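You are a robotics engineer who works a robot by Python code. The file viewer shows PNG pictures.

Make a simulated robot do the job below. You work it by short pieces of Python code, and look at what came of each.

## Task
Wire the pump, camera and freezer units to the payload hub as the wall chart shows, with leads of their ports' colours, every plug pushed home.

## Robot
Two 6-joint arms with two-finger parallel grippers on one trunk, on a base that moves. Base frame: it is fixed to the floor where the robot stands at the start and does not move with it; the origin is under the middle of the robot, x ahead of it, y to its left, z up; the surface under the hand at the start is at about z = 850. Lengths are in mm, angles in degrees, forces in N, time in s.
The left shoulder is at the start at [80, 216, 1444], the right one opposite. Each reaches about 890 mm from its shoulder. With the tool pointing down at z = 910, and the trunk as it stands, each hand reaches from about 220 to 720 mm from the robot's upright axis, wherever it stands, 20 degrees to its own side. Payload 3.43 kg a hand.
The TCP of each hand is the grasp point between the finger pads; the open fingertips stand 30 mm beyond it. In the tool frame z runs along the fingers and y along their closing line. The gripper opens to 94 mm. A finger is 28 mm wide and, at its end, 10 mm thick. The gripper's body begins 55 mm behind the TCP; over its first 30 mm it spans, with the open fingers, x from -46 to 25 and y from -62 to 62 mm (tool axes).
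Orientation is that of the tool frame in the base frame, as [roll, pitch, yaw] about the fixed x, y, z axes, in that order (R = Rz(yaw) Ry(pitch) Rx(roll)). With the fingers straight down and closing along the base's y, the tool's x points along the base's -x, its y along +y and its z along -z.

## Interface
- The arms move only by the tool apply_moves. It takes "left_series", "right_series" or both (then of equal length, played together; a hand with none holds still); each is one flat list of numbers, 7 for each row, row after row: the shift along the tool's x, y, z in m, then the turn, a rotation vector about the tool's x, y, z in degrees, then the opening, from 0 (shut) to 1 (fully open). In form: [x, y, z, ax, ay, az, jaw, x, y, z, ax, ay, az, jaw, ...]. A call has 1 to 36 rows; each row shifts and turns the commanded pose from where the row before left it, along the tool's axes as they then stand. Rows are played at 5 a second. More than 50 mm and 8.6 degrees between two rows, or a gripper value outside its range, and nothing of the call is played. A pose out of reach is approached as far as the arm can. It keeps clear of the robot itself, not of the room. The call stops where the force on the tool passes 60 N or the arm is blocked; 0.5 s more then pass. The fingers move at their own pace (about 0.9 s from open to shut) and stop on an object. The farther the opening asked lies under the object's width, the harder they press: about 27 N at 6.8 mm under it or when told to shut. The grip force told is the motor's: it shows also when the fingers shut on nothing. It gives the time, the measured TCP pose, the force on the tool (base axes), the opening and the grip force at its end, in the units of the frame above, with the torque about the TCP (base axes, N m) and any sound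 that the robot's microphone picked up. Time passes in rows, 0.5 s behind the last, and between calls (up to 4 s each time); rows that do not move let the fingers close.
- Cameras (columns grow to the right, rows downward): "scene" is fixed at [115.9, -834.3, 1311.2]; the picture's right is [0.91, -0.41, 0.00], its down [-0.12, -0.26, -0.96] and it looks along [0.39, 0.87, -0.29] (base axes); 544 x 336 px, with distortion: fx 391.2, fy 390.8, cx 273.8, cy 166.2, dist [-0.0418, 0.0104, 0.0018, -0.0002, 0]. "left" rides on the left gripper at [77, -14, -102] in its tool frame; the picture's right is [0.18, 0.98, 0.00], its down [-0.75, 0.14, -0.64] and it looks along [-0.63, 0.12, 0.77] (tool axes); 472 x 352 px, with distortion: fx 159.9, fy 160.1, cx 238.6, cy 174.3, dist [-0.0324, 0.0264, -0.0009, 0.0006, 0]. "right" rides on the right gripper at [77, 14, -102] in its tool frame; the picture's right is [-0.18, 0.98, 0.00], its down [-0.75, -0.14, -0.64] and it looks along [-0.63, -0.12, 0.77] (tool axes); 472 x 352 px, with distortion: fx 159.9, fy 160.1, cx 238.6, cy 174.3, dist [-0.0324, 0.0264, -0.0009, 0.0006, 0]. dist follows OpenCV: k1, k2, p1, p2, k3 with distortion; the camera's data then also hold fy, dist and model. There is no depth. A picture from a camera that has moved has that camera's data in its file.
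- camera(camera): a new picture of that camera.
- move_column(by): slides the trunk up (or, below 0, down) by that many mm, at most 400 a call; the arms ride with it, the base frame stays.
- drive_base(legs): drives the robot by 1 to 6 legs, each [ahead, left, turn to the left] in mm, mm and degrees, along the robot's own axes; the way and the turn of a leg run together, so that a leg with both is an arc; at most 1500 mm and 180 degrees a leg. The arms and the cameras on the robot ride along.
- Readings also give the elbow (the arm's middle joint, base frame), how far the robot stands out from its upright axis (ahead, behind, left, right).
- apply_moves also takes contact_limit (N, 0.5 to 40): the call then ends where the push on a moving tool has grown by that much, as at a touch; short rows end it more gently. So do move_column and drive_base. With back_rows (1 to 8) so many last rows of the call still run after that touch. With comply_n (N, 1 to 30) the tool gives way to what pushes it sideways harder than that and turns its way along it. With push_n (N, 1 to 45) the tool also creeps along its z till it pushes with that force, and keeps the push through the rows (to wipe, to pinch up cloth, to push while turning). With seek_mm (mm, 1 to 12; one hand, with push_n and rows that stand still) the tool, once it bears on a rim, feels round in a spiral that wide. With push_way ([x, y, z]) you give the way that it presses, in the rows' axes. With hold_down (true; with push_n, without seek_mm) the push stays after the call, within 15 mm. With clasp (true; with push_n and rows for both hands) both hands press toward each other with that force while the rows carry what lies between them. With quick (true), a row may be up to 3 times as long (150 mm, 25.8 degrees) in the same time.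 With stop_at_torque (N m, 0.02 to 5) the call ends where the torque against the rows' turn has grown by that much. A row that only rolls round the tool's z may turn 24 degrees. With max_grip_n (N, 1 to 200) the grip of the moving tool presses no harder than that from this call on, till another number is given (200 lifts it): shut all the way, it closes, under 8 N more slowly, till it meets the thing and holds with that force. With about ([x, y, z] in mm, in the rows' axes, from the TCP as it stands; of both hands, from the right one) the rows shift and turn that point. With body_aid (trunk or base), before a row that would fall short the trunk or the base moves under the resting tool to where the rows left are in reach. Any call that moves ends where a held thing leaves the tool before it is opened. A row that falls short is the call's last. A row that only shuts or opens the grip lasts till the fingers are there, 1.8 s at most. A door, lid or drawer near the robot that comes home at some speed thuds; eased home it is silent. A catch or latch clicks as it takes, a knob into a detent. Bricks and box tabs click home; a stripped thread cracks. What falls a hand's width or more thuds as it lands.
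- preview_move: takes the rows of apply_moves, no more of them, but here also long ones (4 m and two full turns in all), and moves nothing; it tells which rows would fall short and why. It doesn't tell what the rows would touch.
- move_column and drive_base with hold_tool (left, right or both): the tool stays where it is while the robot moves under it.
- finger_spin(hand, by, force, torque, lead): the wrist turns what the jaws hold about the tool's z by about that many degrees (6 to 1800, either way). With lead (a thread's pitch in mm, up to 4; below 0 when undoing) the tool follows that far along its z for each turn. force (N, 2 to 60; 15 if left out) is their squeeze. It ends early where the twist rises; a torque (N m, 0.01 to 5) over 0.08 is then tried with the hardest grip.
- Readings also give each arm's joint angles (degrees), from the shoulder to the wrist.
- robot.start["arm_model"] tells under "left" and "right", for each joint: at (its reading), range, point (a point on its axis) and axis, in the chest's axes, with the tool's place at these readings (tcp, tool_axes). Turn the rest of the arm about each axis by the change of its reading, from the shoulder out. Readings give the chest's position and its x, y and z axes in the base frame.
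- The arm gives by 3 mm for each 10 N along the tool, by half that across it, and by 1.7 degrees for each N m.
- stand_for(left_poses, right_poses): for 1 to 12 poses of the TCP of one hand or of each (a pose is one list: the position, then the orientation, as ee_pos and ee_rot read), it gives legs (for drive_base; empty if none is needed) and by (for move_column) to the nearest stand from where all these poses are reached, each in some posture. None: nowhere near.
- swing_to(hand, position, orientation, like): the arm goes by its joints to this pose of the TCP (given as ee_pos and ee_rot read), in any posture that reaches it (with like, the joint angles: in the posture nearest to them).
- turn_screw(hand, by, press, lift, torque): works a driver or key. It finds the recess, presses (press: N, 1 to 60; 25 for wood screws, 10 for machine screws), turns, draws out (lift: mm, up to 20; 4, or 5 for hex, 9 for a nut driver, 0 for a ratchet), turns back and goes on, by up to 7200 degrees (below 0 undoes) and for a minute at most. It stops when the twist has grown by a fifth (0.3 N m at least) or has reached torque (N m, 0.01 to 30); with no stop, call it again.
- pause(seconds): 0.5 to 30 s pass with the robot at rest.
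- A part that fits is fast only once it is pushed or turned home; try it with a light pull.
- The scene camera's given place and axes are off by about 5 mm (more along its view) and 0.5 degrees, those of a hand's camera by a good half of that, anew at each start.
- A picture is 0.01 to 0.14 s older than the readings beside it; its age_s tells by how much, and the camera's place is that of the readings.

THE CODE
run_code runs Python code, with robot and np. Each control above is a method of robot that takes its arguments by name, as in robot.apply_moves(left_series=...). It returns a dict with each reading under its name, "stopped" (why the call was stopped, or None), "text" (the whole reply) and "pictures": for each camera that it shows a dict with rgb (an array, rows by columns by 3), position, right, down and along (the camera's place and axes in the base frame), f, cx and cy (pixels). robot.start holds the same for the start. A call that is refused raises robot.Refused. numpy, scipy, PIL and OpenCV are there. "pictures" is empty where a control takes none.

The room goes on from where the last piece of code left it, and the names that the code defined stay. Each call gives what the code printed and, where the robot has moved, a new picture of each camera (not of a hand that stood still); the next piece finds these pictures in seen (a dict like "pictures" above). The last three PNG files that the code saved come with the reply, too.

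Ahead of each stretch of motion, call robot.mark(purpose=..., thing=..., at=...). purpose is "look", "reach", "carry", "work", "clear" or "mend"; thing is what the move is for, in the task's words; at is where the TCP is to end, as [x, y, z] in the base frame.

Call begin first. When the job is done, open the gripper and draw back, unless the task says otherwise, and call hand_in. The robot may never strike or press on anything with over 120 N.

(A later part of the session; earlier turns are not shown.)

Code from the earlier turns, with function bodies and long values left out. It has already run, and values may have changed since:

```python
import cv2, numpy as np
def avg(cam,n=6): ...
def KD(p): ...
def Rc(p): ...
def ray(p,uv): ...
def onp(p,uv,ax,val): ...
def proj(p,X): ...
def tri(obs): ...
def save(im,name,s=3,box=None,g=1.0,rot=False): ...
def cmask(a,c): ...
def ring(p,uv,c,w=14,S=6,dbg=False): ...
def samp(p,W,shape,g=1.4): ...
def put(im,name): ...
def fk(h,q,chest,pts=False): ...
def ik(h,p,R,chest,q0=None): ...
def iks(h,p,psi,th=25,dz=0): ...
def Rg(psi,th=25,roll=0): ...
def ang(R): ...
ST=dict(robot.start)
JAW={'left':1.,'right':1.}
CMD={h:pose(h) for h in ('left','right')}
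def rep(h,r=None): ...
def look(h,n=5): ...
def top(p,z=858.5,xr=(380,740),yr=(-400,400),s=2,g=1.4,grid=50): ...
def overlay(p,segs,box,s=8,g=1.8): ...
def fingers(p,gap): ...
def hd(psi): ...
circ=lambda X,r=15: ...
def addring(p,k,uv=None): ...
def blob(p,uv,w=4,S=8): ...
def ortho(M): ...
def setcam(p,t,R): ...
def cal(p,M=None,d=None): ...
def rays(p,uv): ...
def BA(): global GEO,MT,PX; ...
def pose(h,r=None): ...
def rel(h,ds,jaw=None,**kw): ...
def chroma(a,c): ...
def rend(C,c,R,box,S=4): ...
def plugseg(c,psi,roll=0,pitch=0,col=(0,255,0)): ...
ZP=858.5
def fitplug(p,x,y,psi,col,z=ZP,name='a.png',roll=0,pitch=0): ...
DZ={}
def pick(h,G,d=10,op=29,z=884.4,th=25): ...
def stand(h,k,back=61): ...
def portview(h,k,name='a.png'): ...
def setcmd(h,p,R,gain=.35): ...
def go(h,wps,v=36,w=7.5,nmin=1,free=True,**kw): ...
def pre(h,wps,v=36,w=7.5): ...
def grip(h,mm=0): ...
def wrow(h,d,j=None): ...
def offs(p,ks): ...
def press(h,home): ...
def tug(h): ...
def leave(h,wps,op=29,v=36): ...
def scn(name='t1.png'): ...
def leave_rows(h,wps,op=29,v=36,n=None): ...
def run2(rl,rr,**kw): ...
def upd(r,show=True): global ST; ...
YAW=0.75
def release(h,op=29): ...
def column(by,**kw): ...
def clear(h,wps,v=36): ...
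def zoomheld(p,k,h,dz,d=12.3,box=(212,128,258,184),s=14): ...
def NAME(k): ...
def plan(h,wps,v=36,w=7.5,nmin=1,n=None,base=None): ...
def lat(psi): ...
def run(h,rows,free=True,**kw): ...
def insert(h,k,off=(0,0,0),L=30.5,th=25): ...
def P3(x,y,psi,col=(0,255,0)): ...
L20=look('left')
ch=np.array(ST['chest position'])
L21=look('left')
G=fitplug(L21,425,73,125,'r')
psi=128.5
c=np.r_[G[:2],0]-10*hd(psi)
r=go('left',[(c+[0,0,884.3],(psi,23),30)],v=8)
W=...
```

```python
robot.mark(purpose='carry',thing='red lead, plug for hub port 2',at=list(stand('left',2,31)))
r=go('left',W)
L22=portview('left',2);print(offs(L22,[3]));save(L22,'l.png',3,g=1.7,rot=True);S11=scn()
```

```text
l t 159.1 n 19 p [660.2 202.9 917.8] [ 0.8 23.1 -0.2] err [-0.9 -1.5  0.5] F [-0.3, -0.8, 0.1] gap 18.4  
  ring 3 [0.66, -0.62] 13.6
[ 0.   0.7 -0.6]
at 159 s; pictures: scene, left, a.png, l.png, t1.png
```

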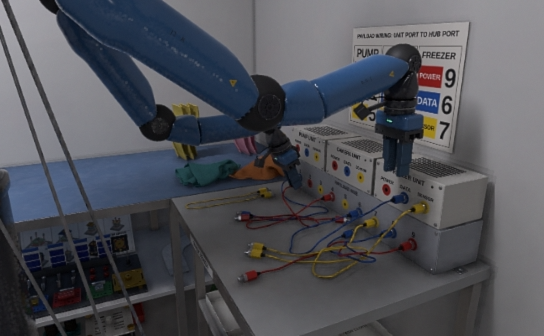

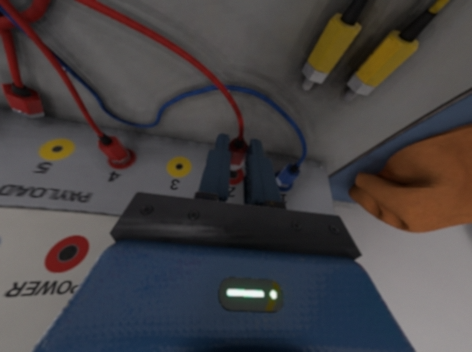

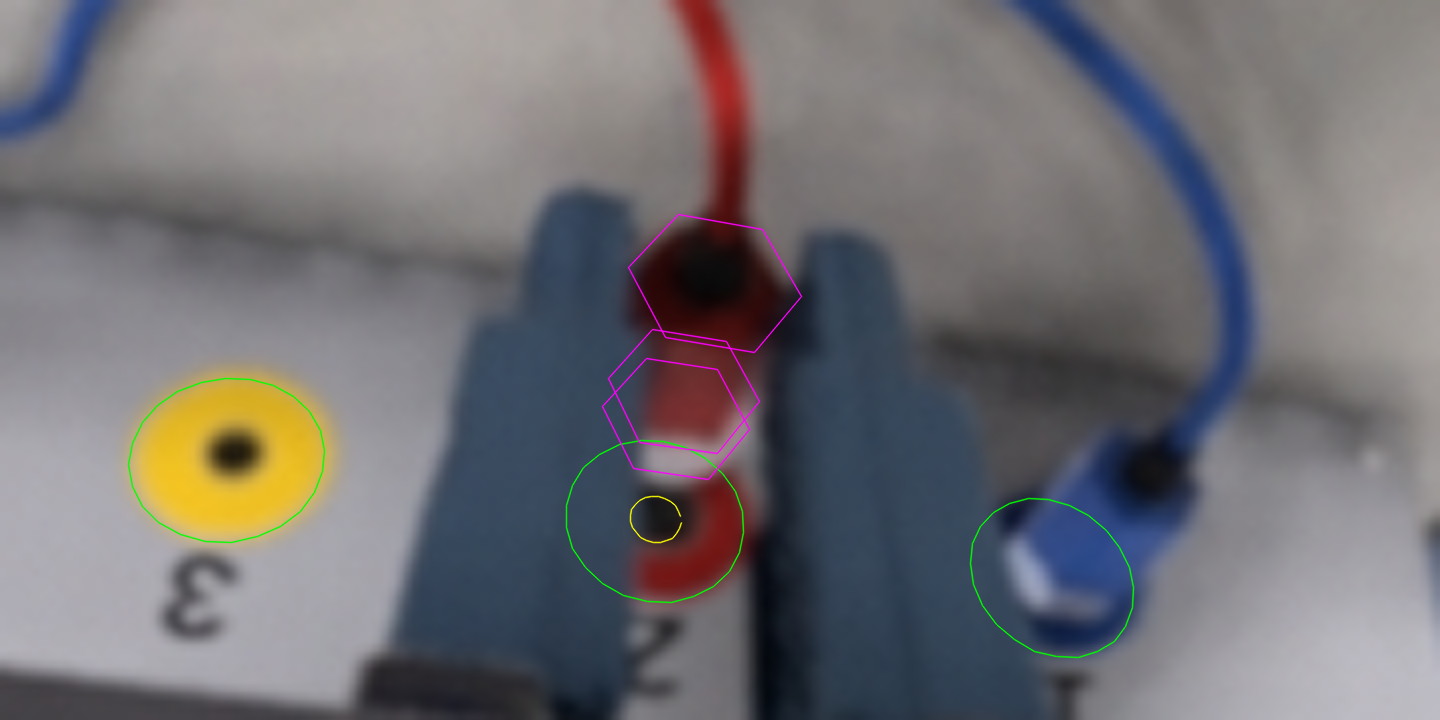

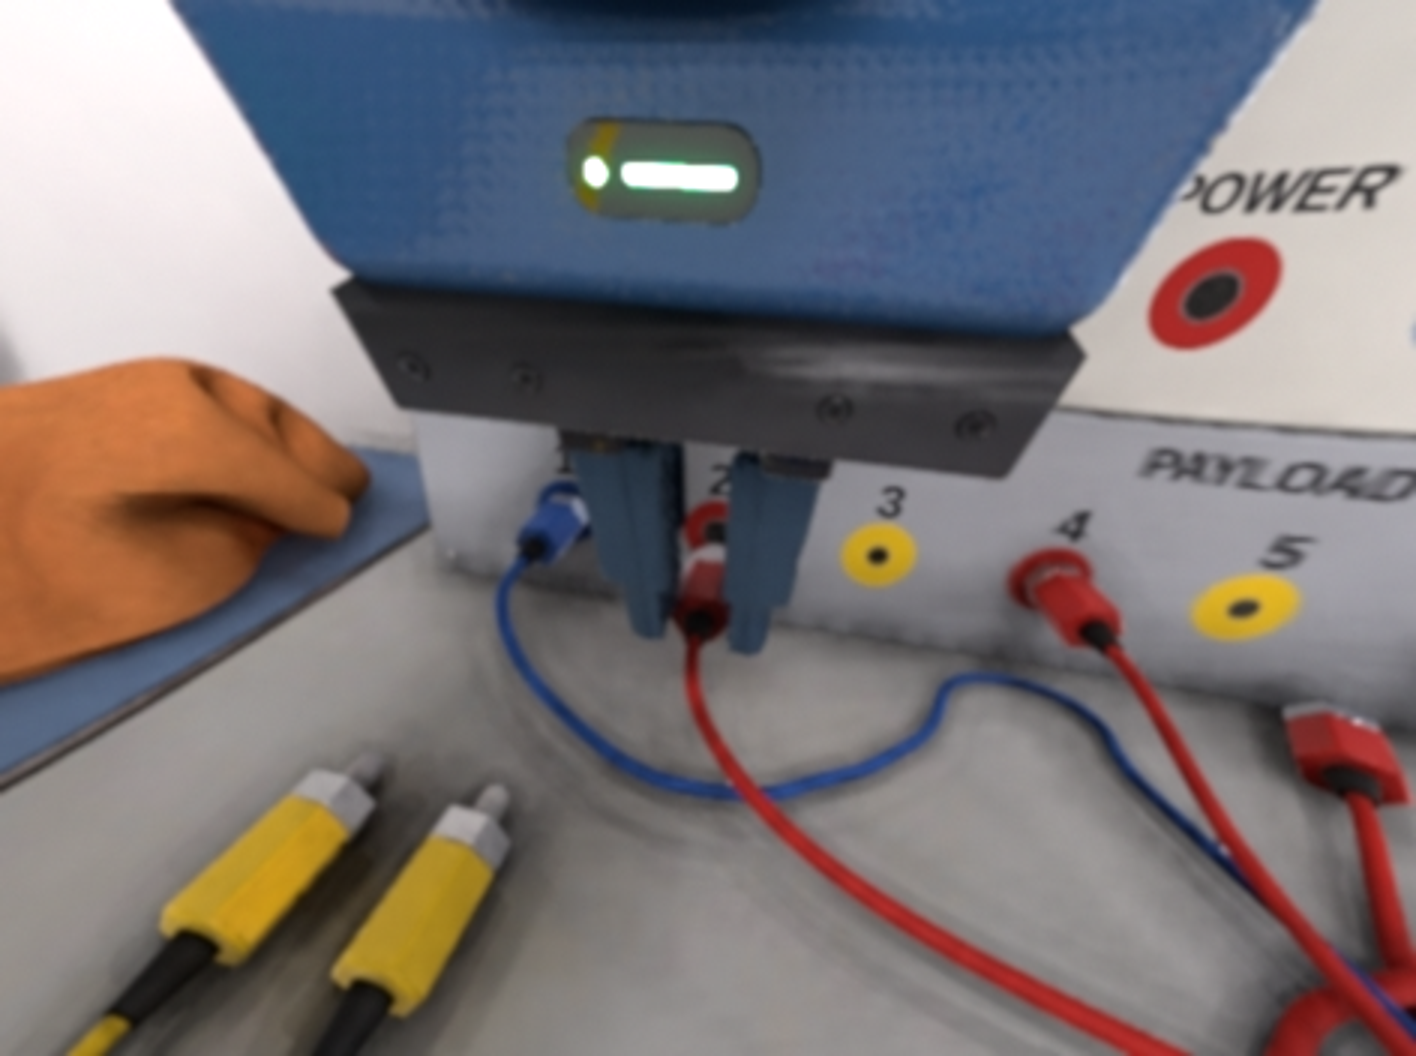

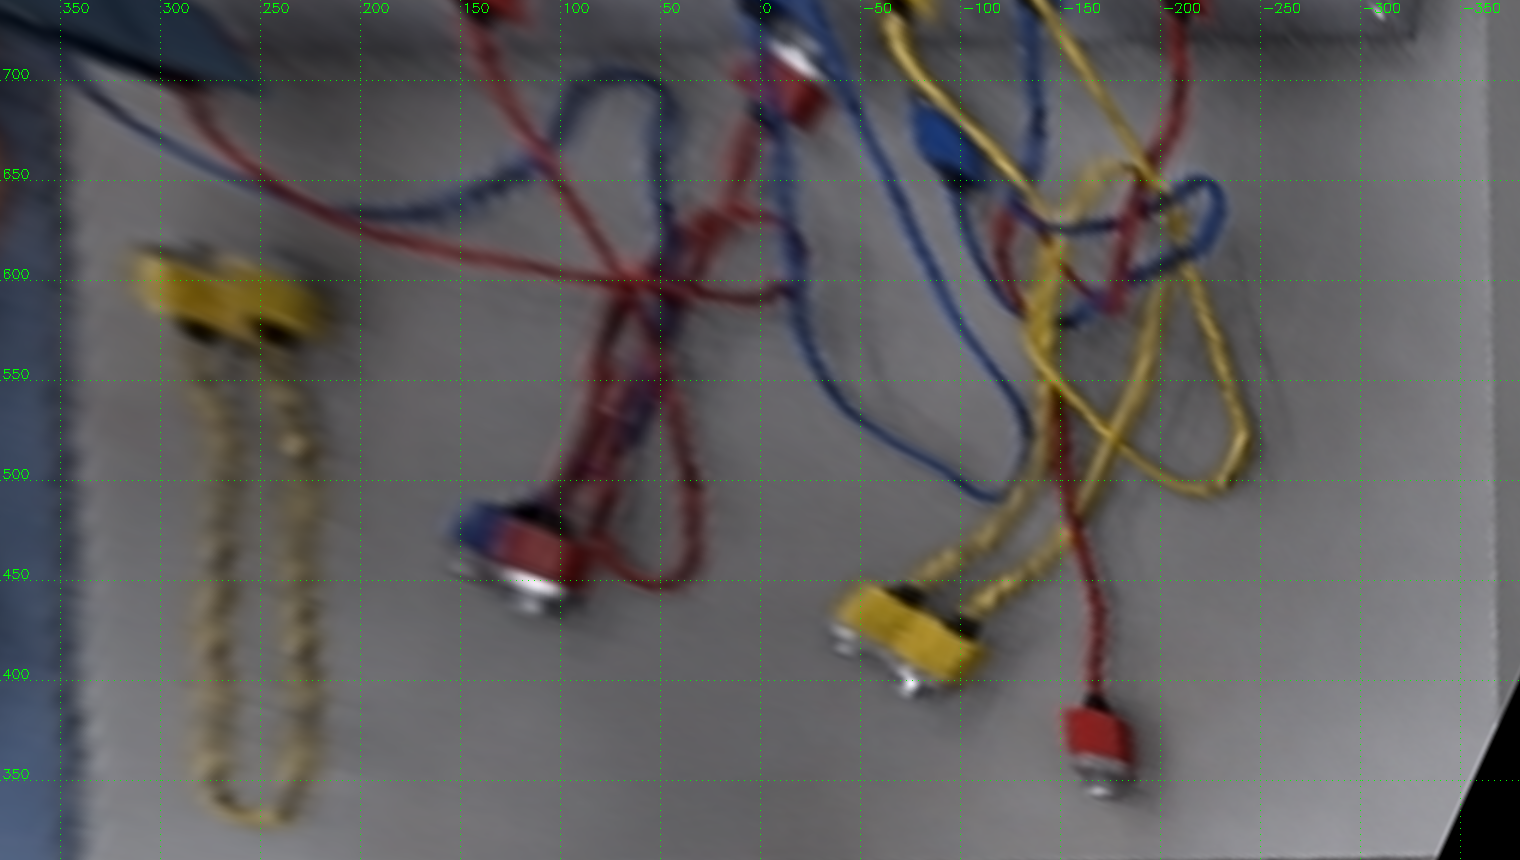

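```python
print(insert('left',2,np.array([0,.7,-.3]),L=31,th=23))
S12=scn();save(S12,'s.png',10,(215,185,355,265),1.6)
L23=look('left');put(top(cal(L23),xr=(560,740),yr=(-60,320),s=4,g=1.8,grid=20),'t2.png')
```

```text
l t 160.0 n 3 p [677.3 205.2 916.1] [ 0.8 23.1 -0.1] err [ 0.2 -0.1 -0.9] F [-0.8, -0.3, 0.0] gap 18.4  
l t 161.5 n 6 p [685.7 204.4 916.9] [ 0.6 22.6  0.1] err [-2.9 -1.1 -0.1] F [-3.0, -2.4, -0.1] gap 18.4  
l t 163.1 n 7 p [692.3 203.5 916.4] [ 0.5 22.   0.1] err [-7.9 -2.2 -0.6] F [-14.4, -1.1, 1.7] gap 18.2 ['heard: snap'] 
  depth vs home -0.9
l t 164.1 n 4 p [692.1 203.9 916.2] [ 0.7 23.   0.3] err [ 4.4 -1.5 -0.8] F [6.9, 0.8, -3.5] gap 18.2  
  pull 6.9 moved -0.1
True
at 164 s; pictures: scene, left, t1.png, s.png, t2.png
```

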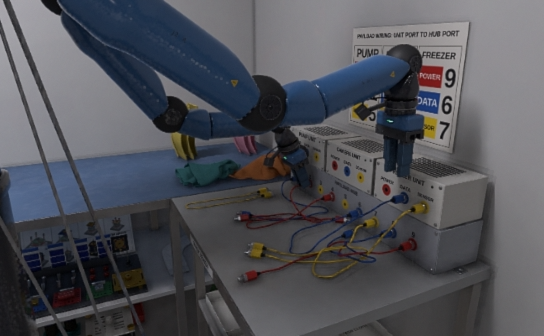

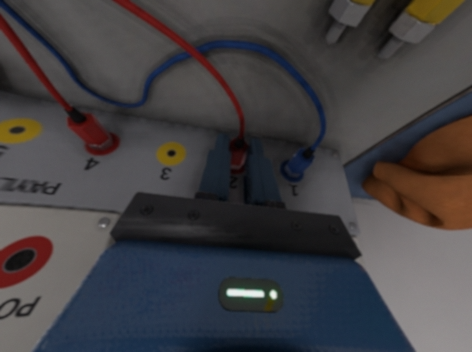

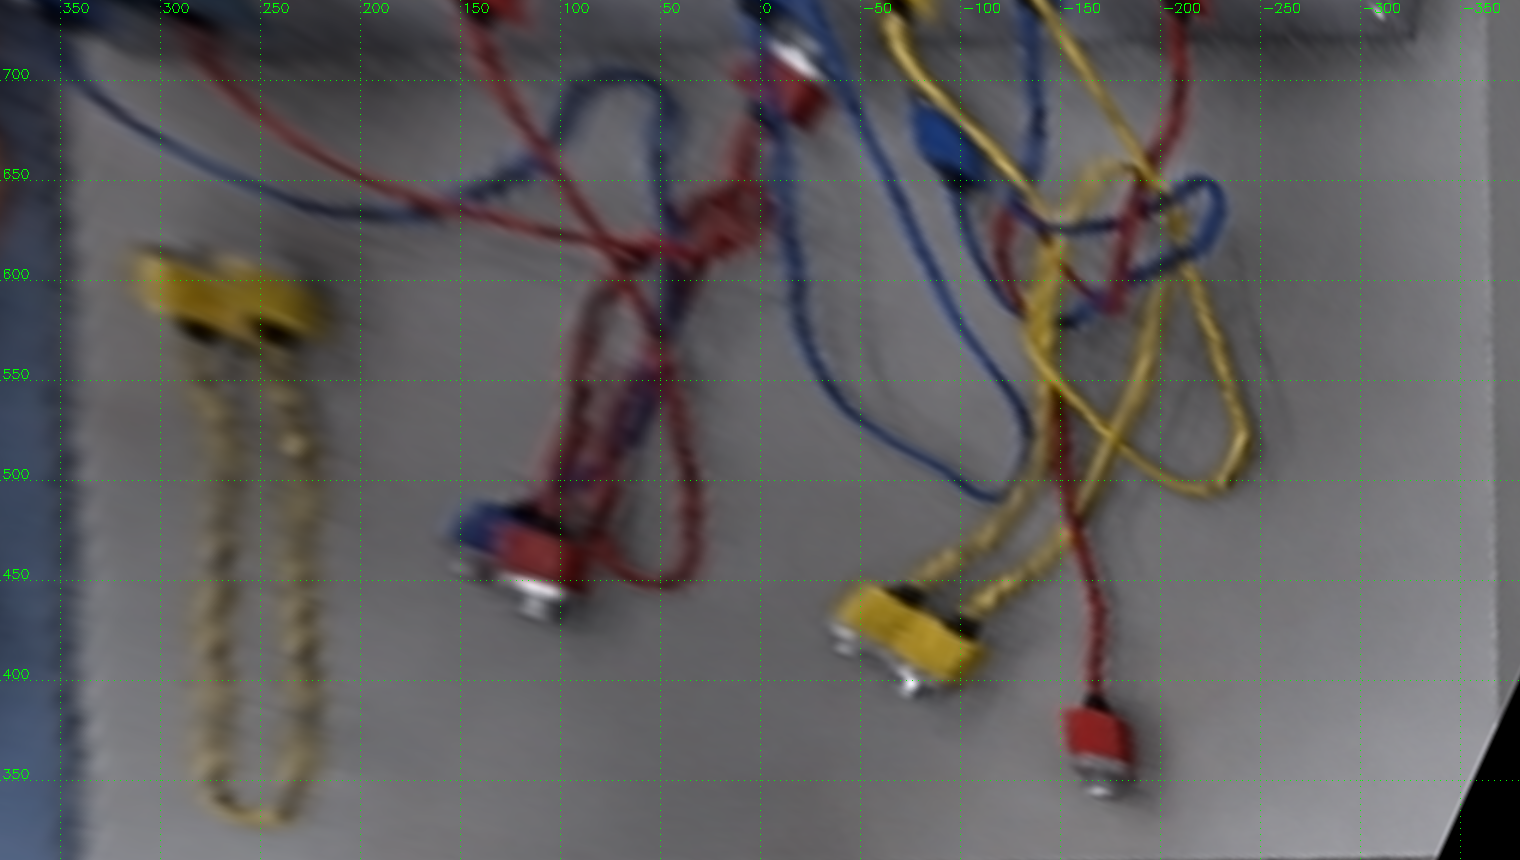

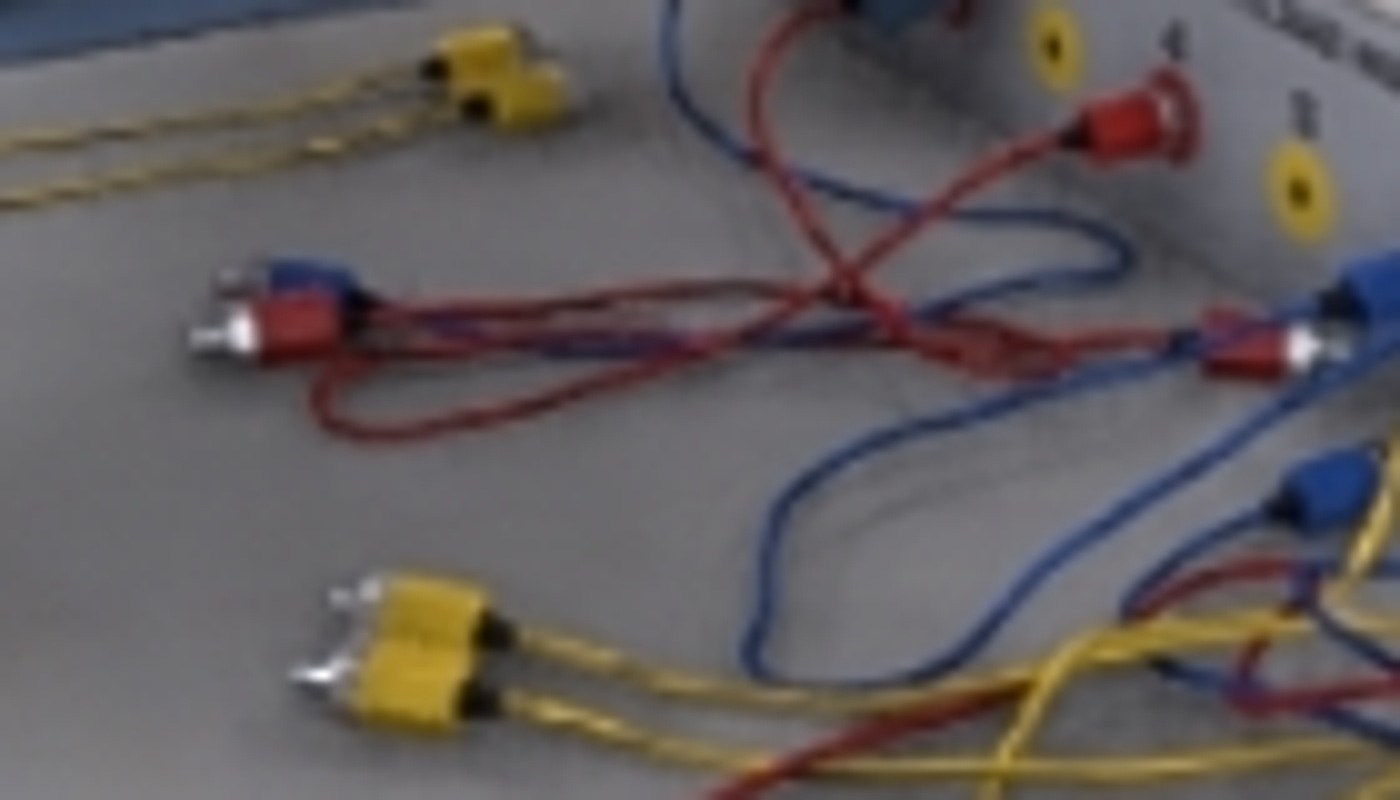

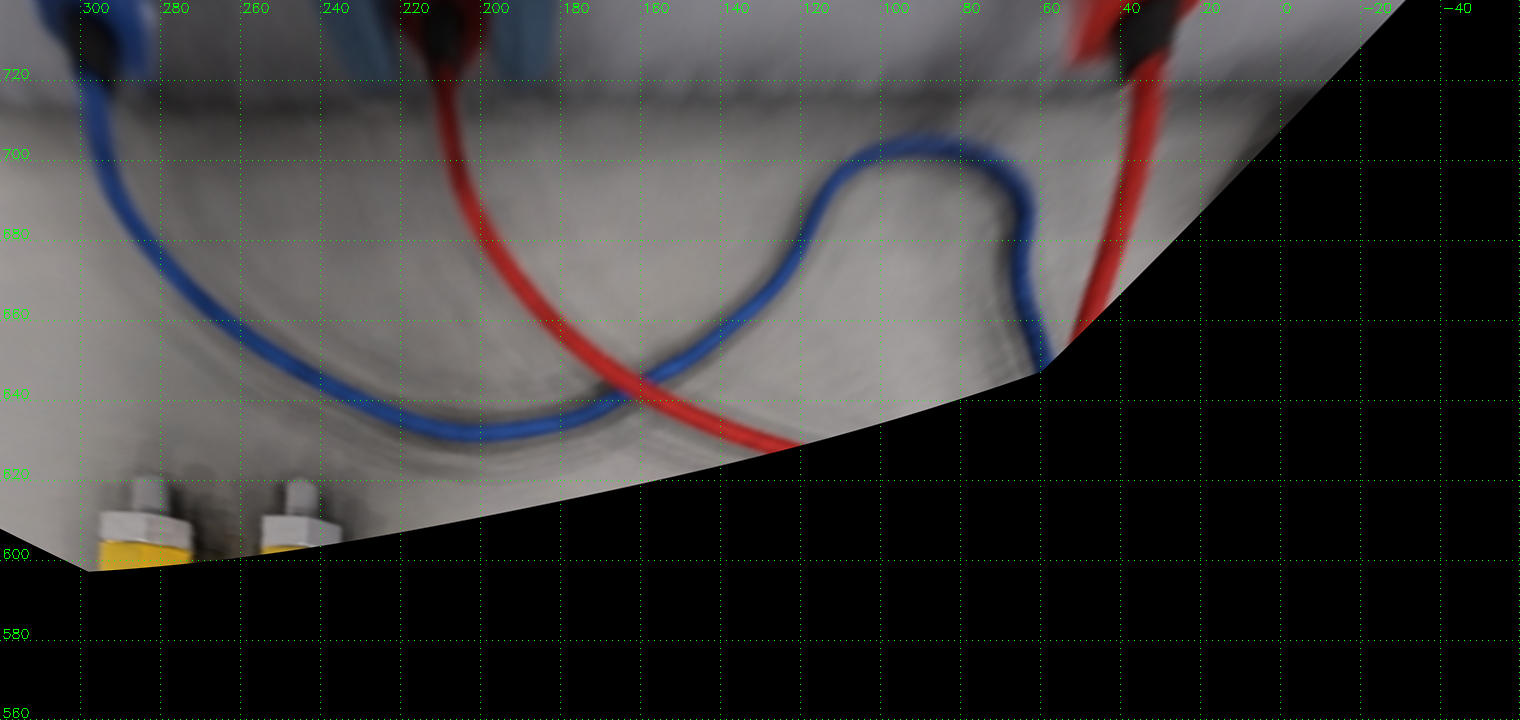

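```python
robot.mark(purpose='reach',thing='yellow lead for hub port 3, first plug',at=[581,245,884])
r=leave('left',[((676,206,944),(0,24),None),((620,235,942),(0,25),None),((577,245,922),(0,25),None)])
L24=look('left');G=fitplug(L24,590,245,0,'y')
ok=pick('left',G,d=10)
if ok:
    robot.mark(purpose='carry',thing='yellow lead, plug for hub port 3',at=list(stand('left',3,31)))
    W=[((590,236,908),(-3,25),None),((622,175,922),(-8,25),None),(stand('left',3,62)+[0,0,1],(YAW,25),None)]
    r=go('left',W,v=28)
    L25=portview('left',3,'b.png');print(offs(L25,[5]))
```

```text
l t 166.5 n 7 p [578.2 245.1 924.9] [-0.2 24.6  0.1] err [1.2 0.1 2.9] F [0.5, -0.2, -0.9] gap 29.0  
plug [586.4 245.6  -1.6] 0.0396
l t 167.5 n 4 p [576.1 246.7 884.9] [-1.5 25.1 -0.1] err [-0.3  0.9  0.5] F [-0.7, 0.7, 1.3] gap 29.0  
l t 168.3 n 1 p [576.8 246.8 885.1] [-1.5 25.1 -0.1] err [0.5 0.6 0.5] F [0.4, 0.9, 0.5] gap 18.2  
  dz 26.5
l t 170.2 n 7 p [661.3 140.2 919.3] [ 0.6 24.9  0.3] err [-1.8  0.8  0.6] F [-0.6, -1.0, -0.8] gap 18.2  
  ring 5 [0.43, -0.46] 13.6
[ 0.   0.4 -0.5]
at 170 s; pictures: scene, left, a.png, b.png
```

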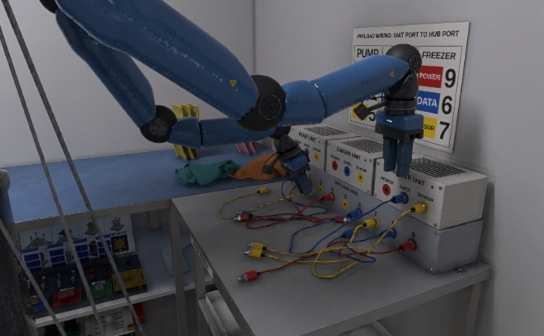

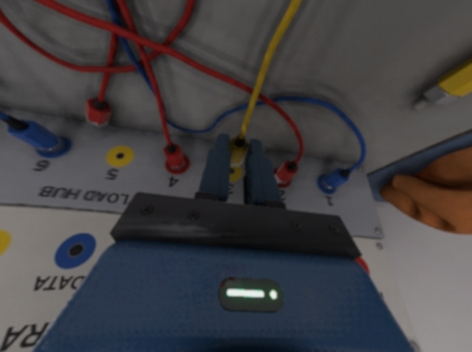

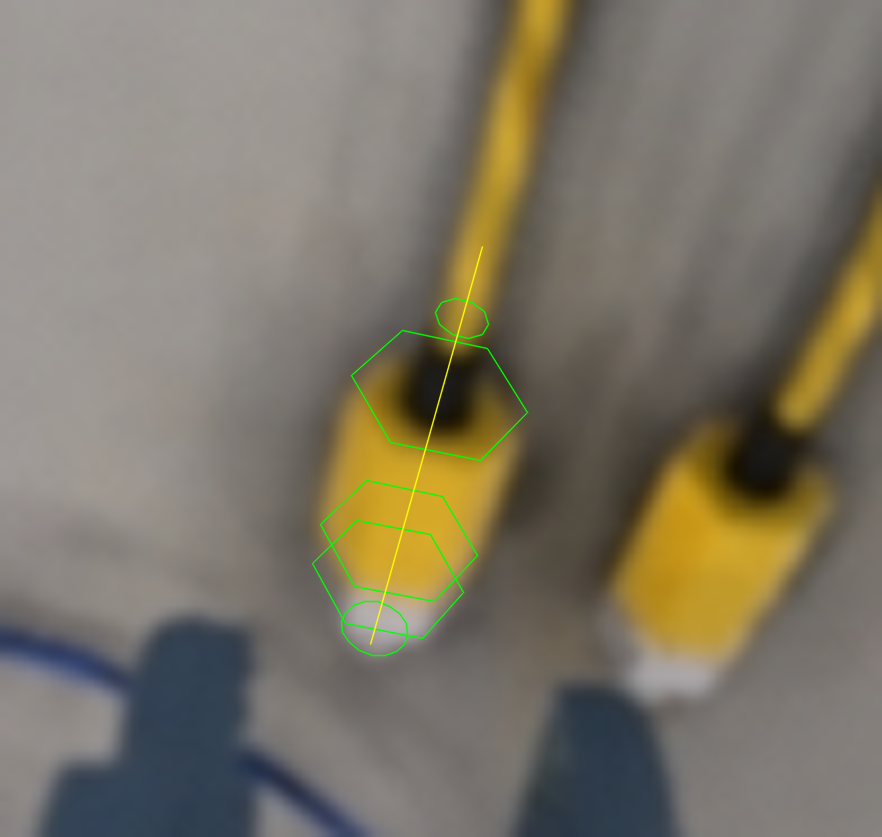

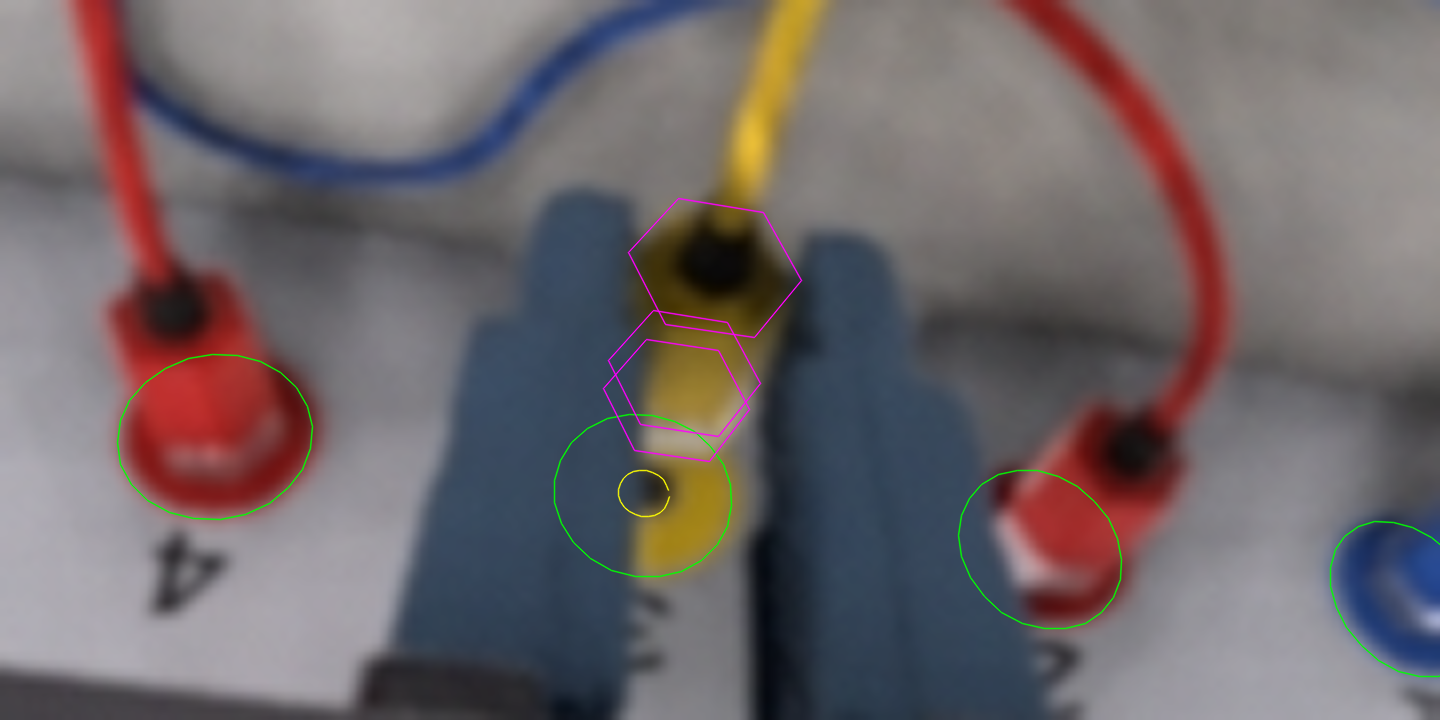

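```python
print(insert('left',3,np.array([0,.6,0.]),L=32.5,th=25))
S13=scn();save(S13,'s.png',10,(215,185,355,265),1.6)
put(top(cal(L25),xr=(540,740),yr=(-80,300),s=4,g=1.8,grid=20),'t2.png')
```

```text
l t 171.0 n 3 p [677.1 140.4 918.6] [ 0.5 25.   0.2] err [ 0.5  0.2 -0.1] F [0.8, 0.2, -0.8] gap 18.2  
l t 172.7 n 6 p [685.4 139.9 916.5] [ 0.7 24.8  0.3] err [-2.6 -0.5 -2.2] F [-4.1, 2.5, 0.6] gap 18.2  
l t 174.4 n 7 p [693.7 139.8 918.2] [ 1.  24.2  0.3] err [-5.8 -0.7 -0.5] F [-11.6, 3.9, 2.6] gap 18.2 ['heard: snap'] 
  depth vs home 1.2
l t 175.5 n 4 p [692.9 139.4 917.8] [ 1.  25.   0.2] err [ 3.7 -1.  -0.9] F [3.6, 1.8, -1.3] gap 18.2  
  pull 3.6 moved -0.8
True
at 175 s; pictures: scene, left, t1.png, s.png, t2.png
```

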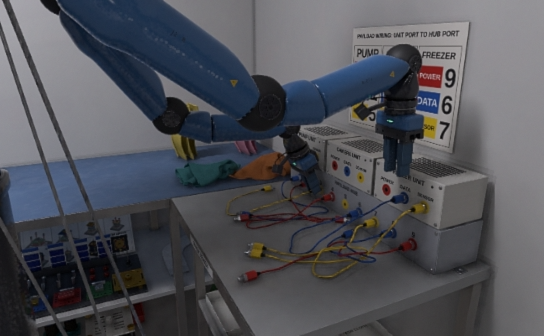

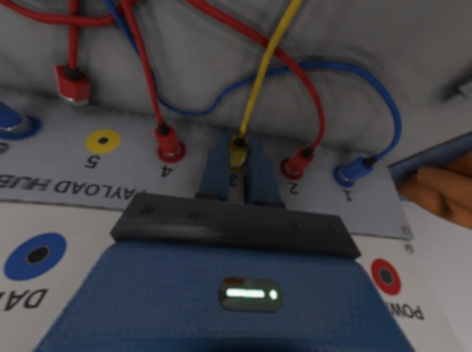

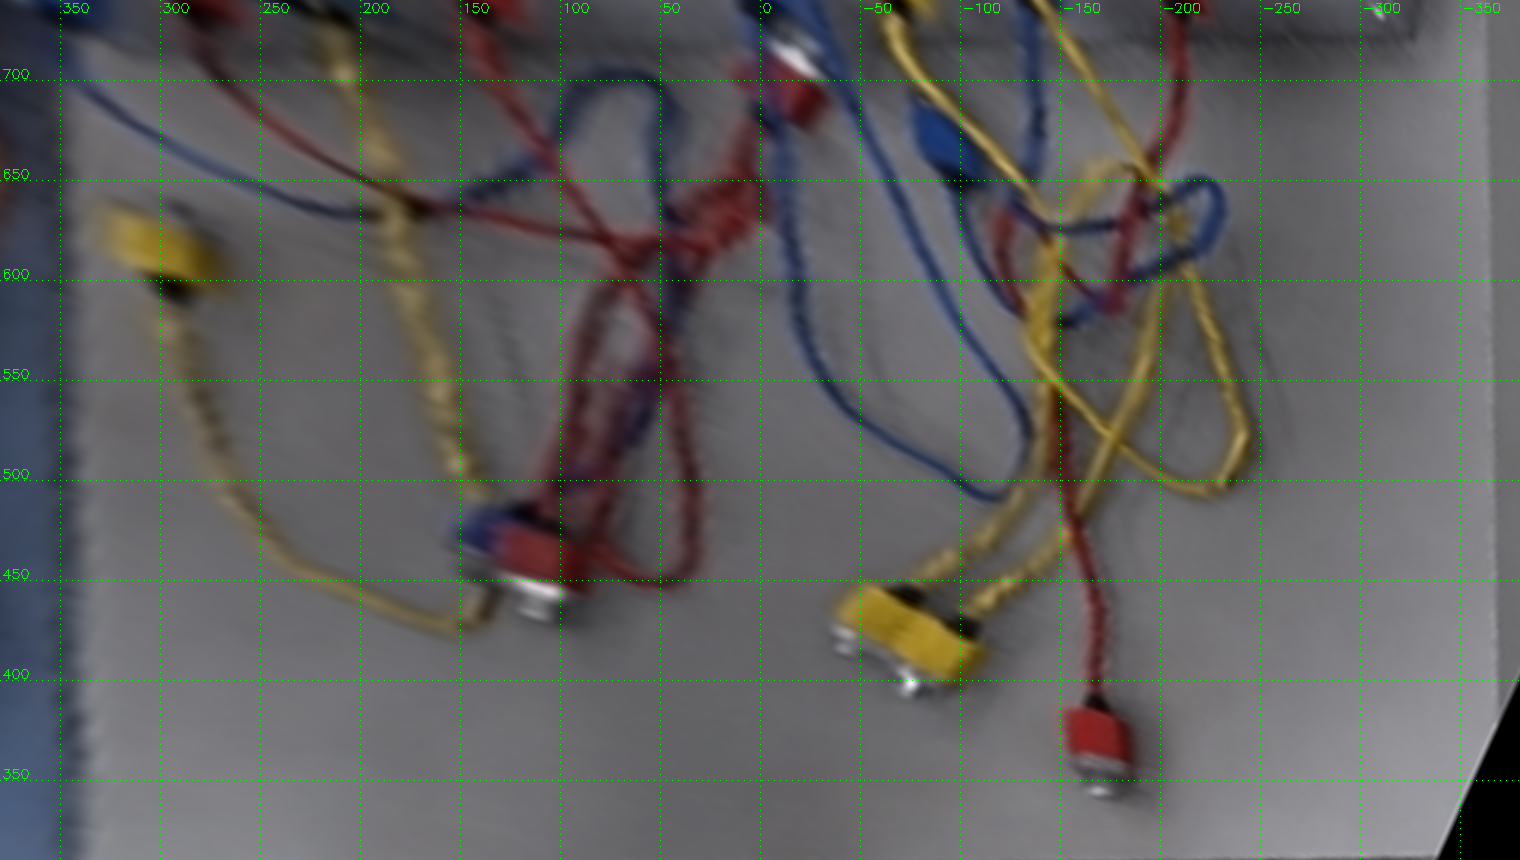

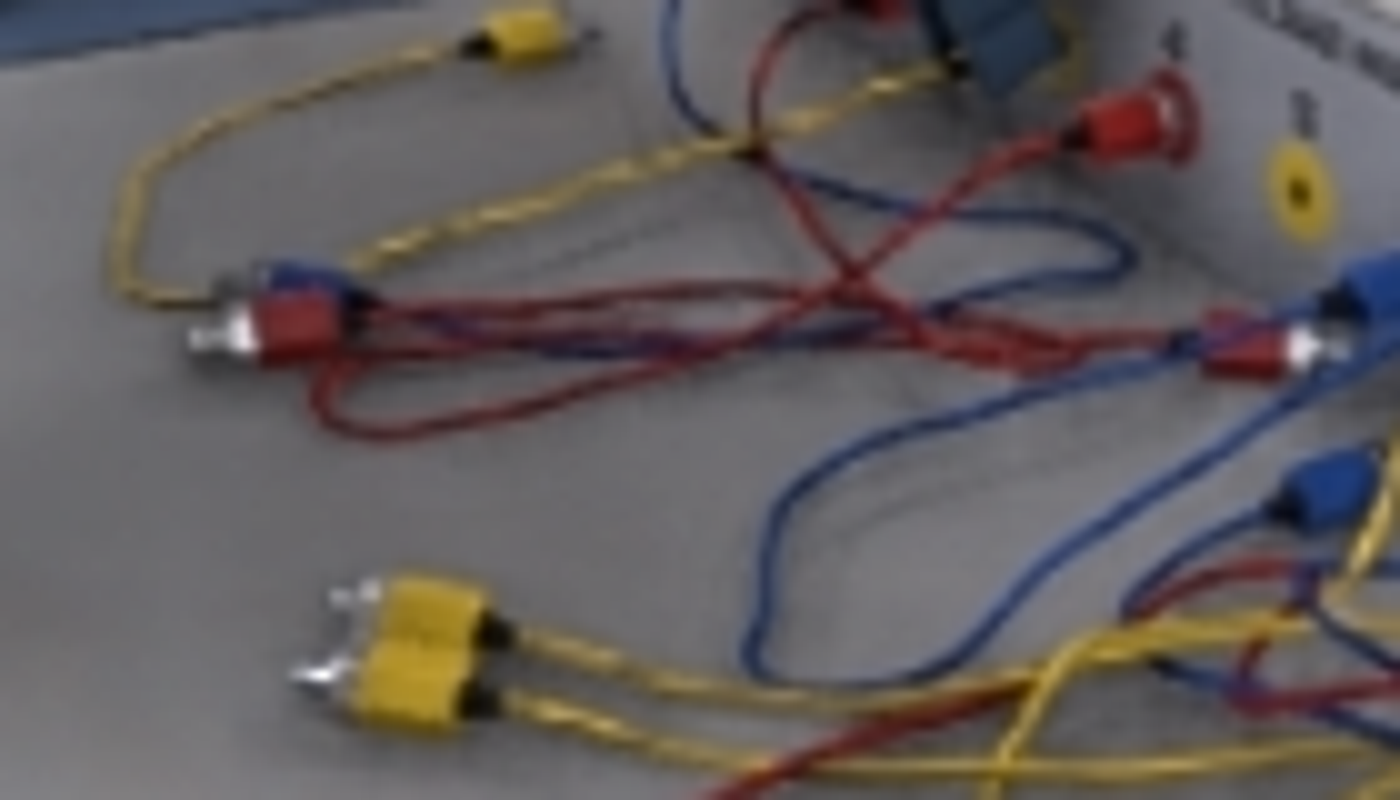

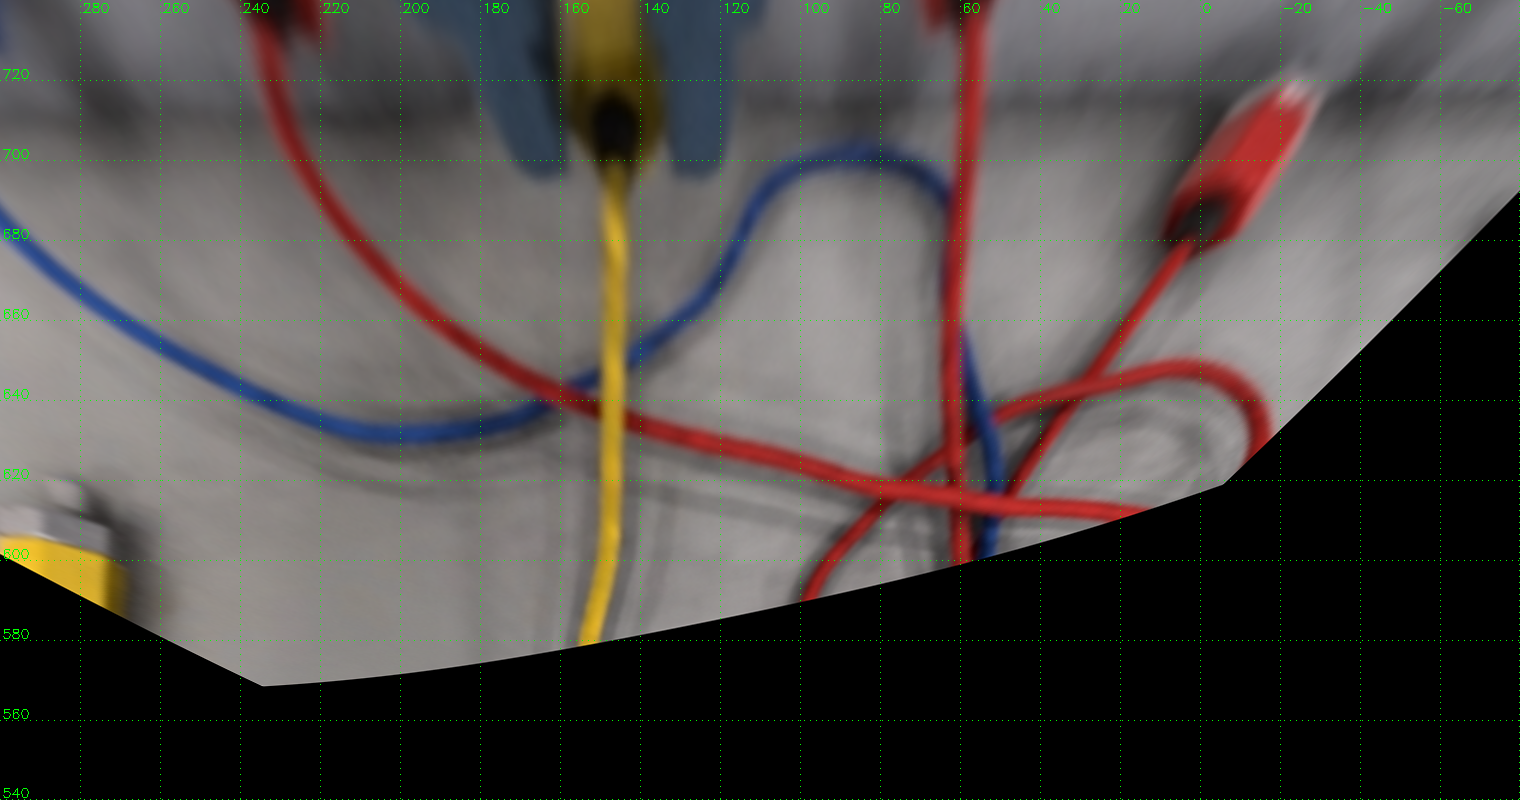

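```python
import inspect
print(pose('left'),pose('right'))
print(CMD,JAW,DZ)
scn()
```

```text
(array([692.9, 139.4, 917.8]), array([[-0.9, -0. ,  0.4],
       [-0. ,  1. ,  0. ],
       [-0.4,  0. , -0.9]])) (array([ 696.8, -211.4, 1083.2]), array([[-1. , -0. ,  0.1],
       [-0. ,  1. ,  0. ],
       [-0.1,  0. , -1. ]]))
{'left': (array([689.2, 140.4, 918.7]), array([[-0.9, -0. ,  0.4],
       [-0. ,  1. ,  0. ],
       [-0.4,  0. , -0.9]])), 'right': (array([ 695.9, -210.8, 1083.9]), array([[-1. , -0. ,  0.1],
       [-0. ,  1. ,  0. ],
       [-0.1,  0. , -1. ]]))} {'left': 0.0, 'right': 0.3191489361702128} {'left': np.float64(26.52103452301344), 'right': np.float64(25.762643287671267)}
at 175 s; pictures: t1.png
```

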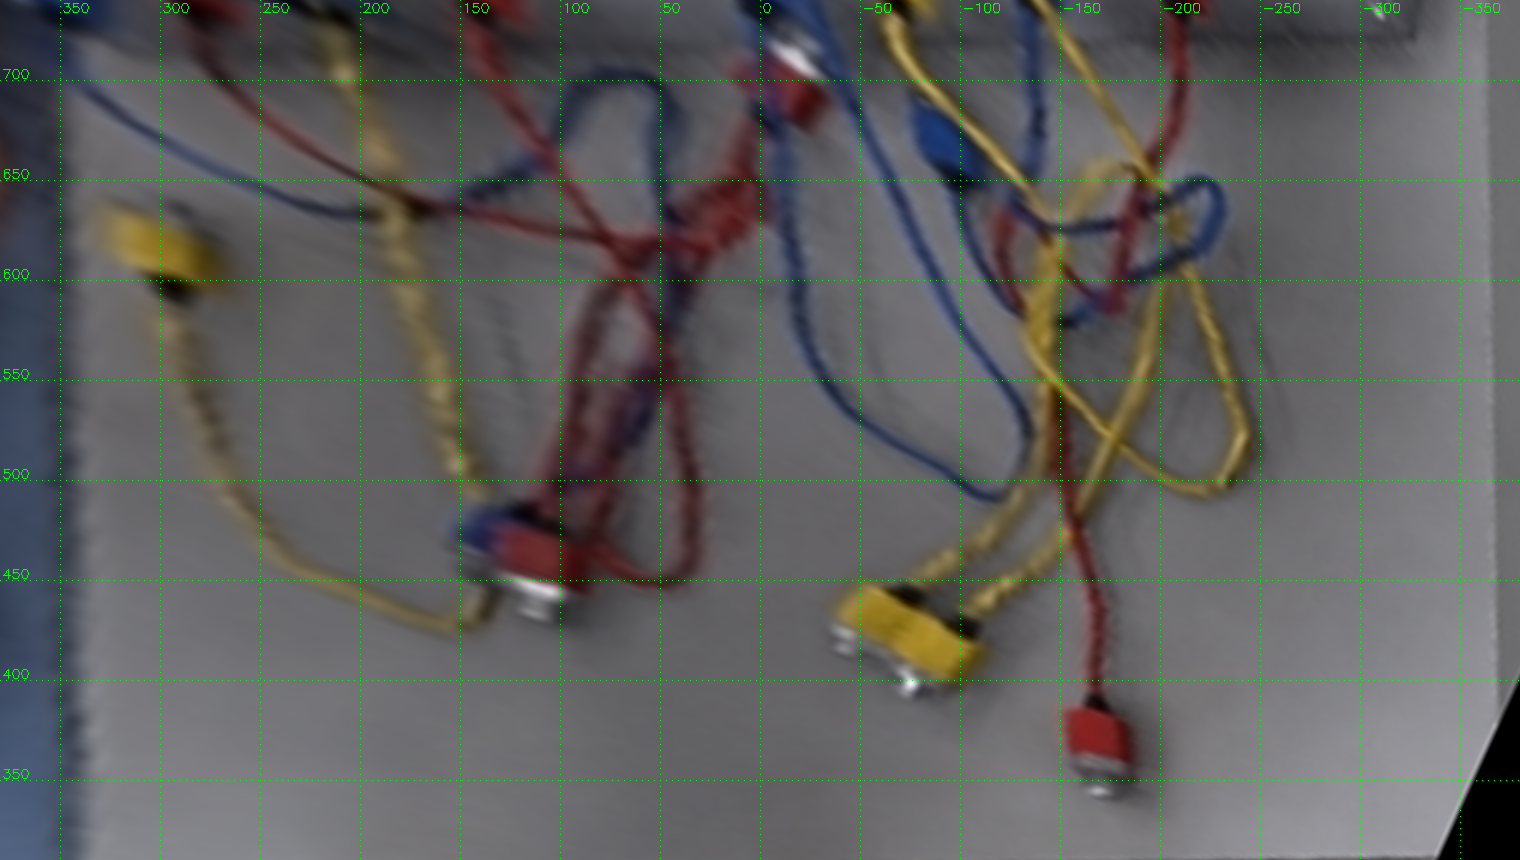

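```python
S=avg('scene',6);save(S,'s.png',3,g=1.3)
pl=look('left');save(pl,'l.png',3,g=1.5)
pr=look('right');save(pr,'r.png',3,g=1.5)
```

```text
at 175 s; pictures: s.png, l.png, r.png
```

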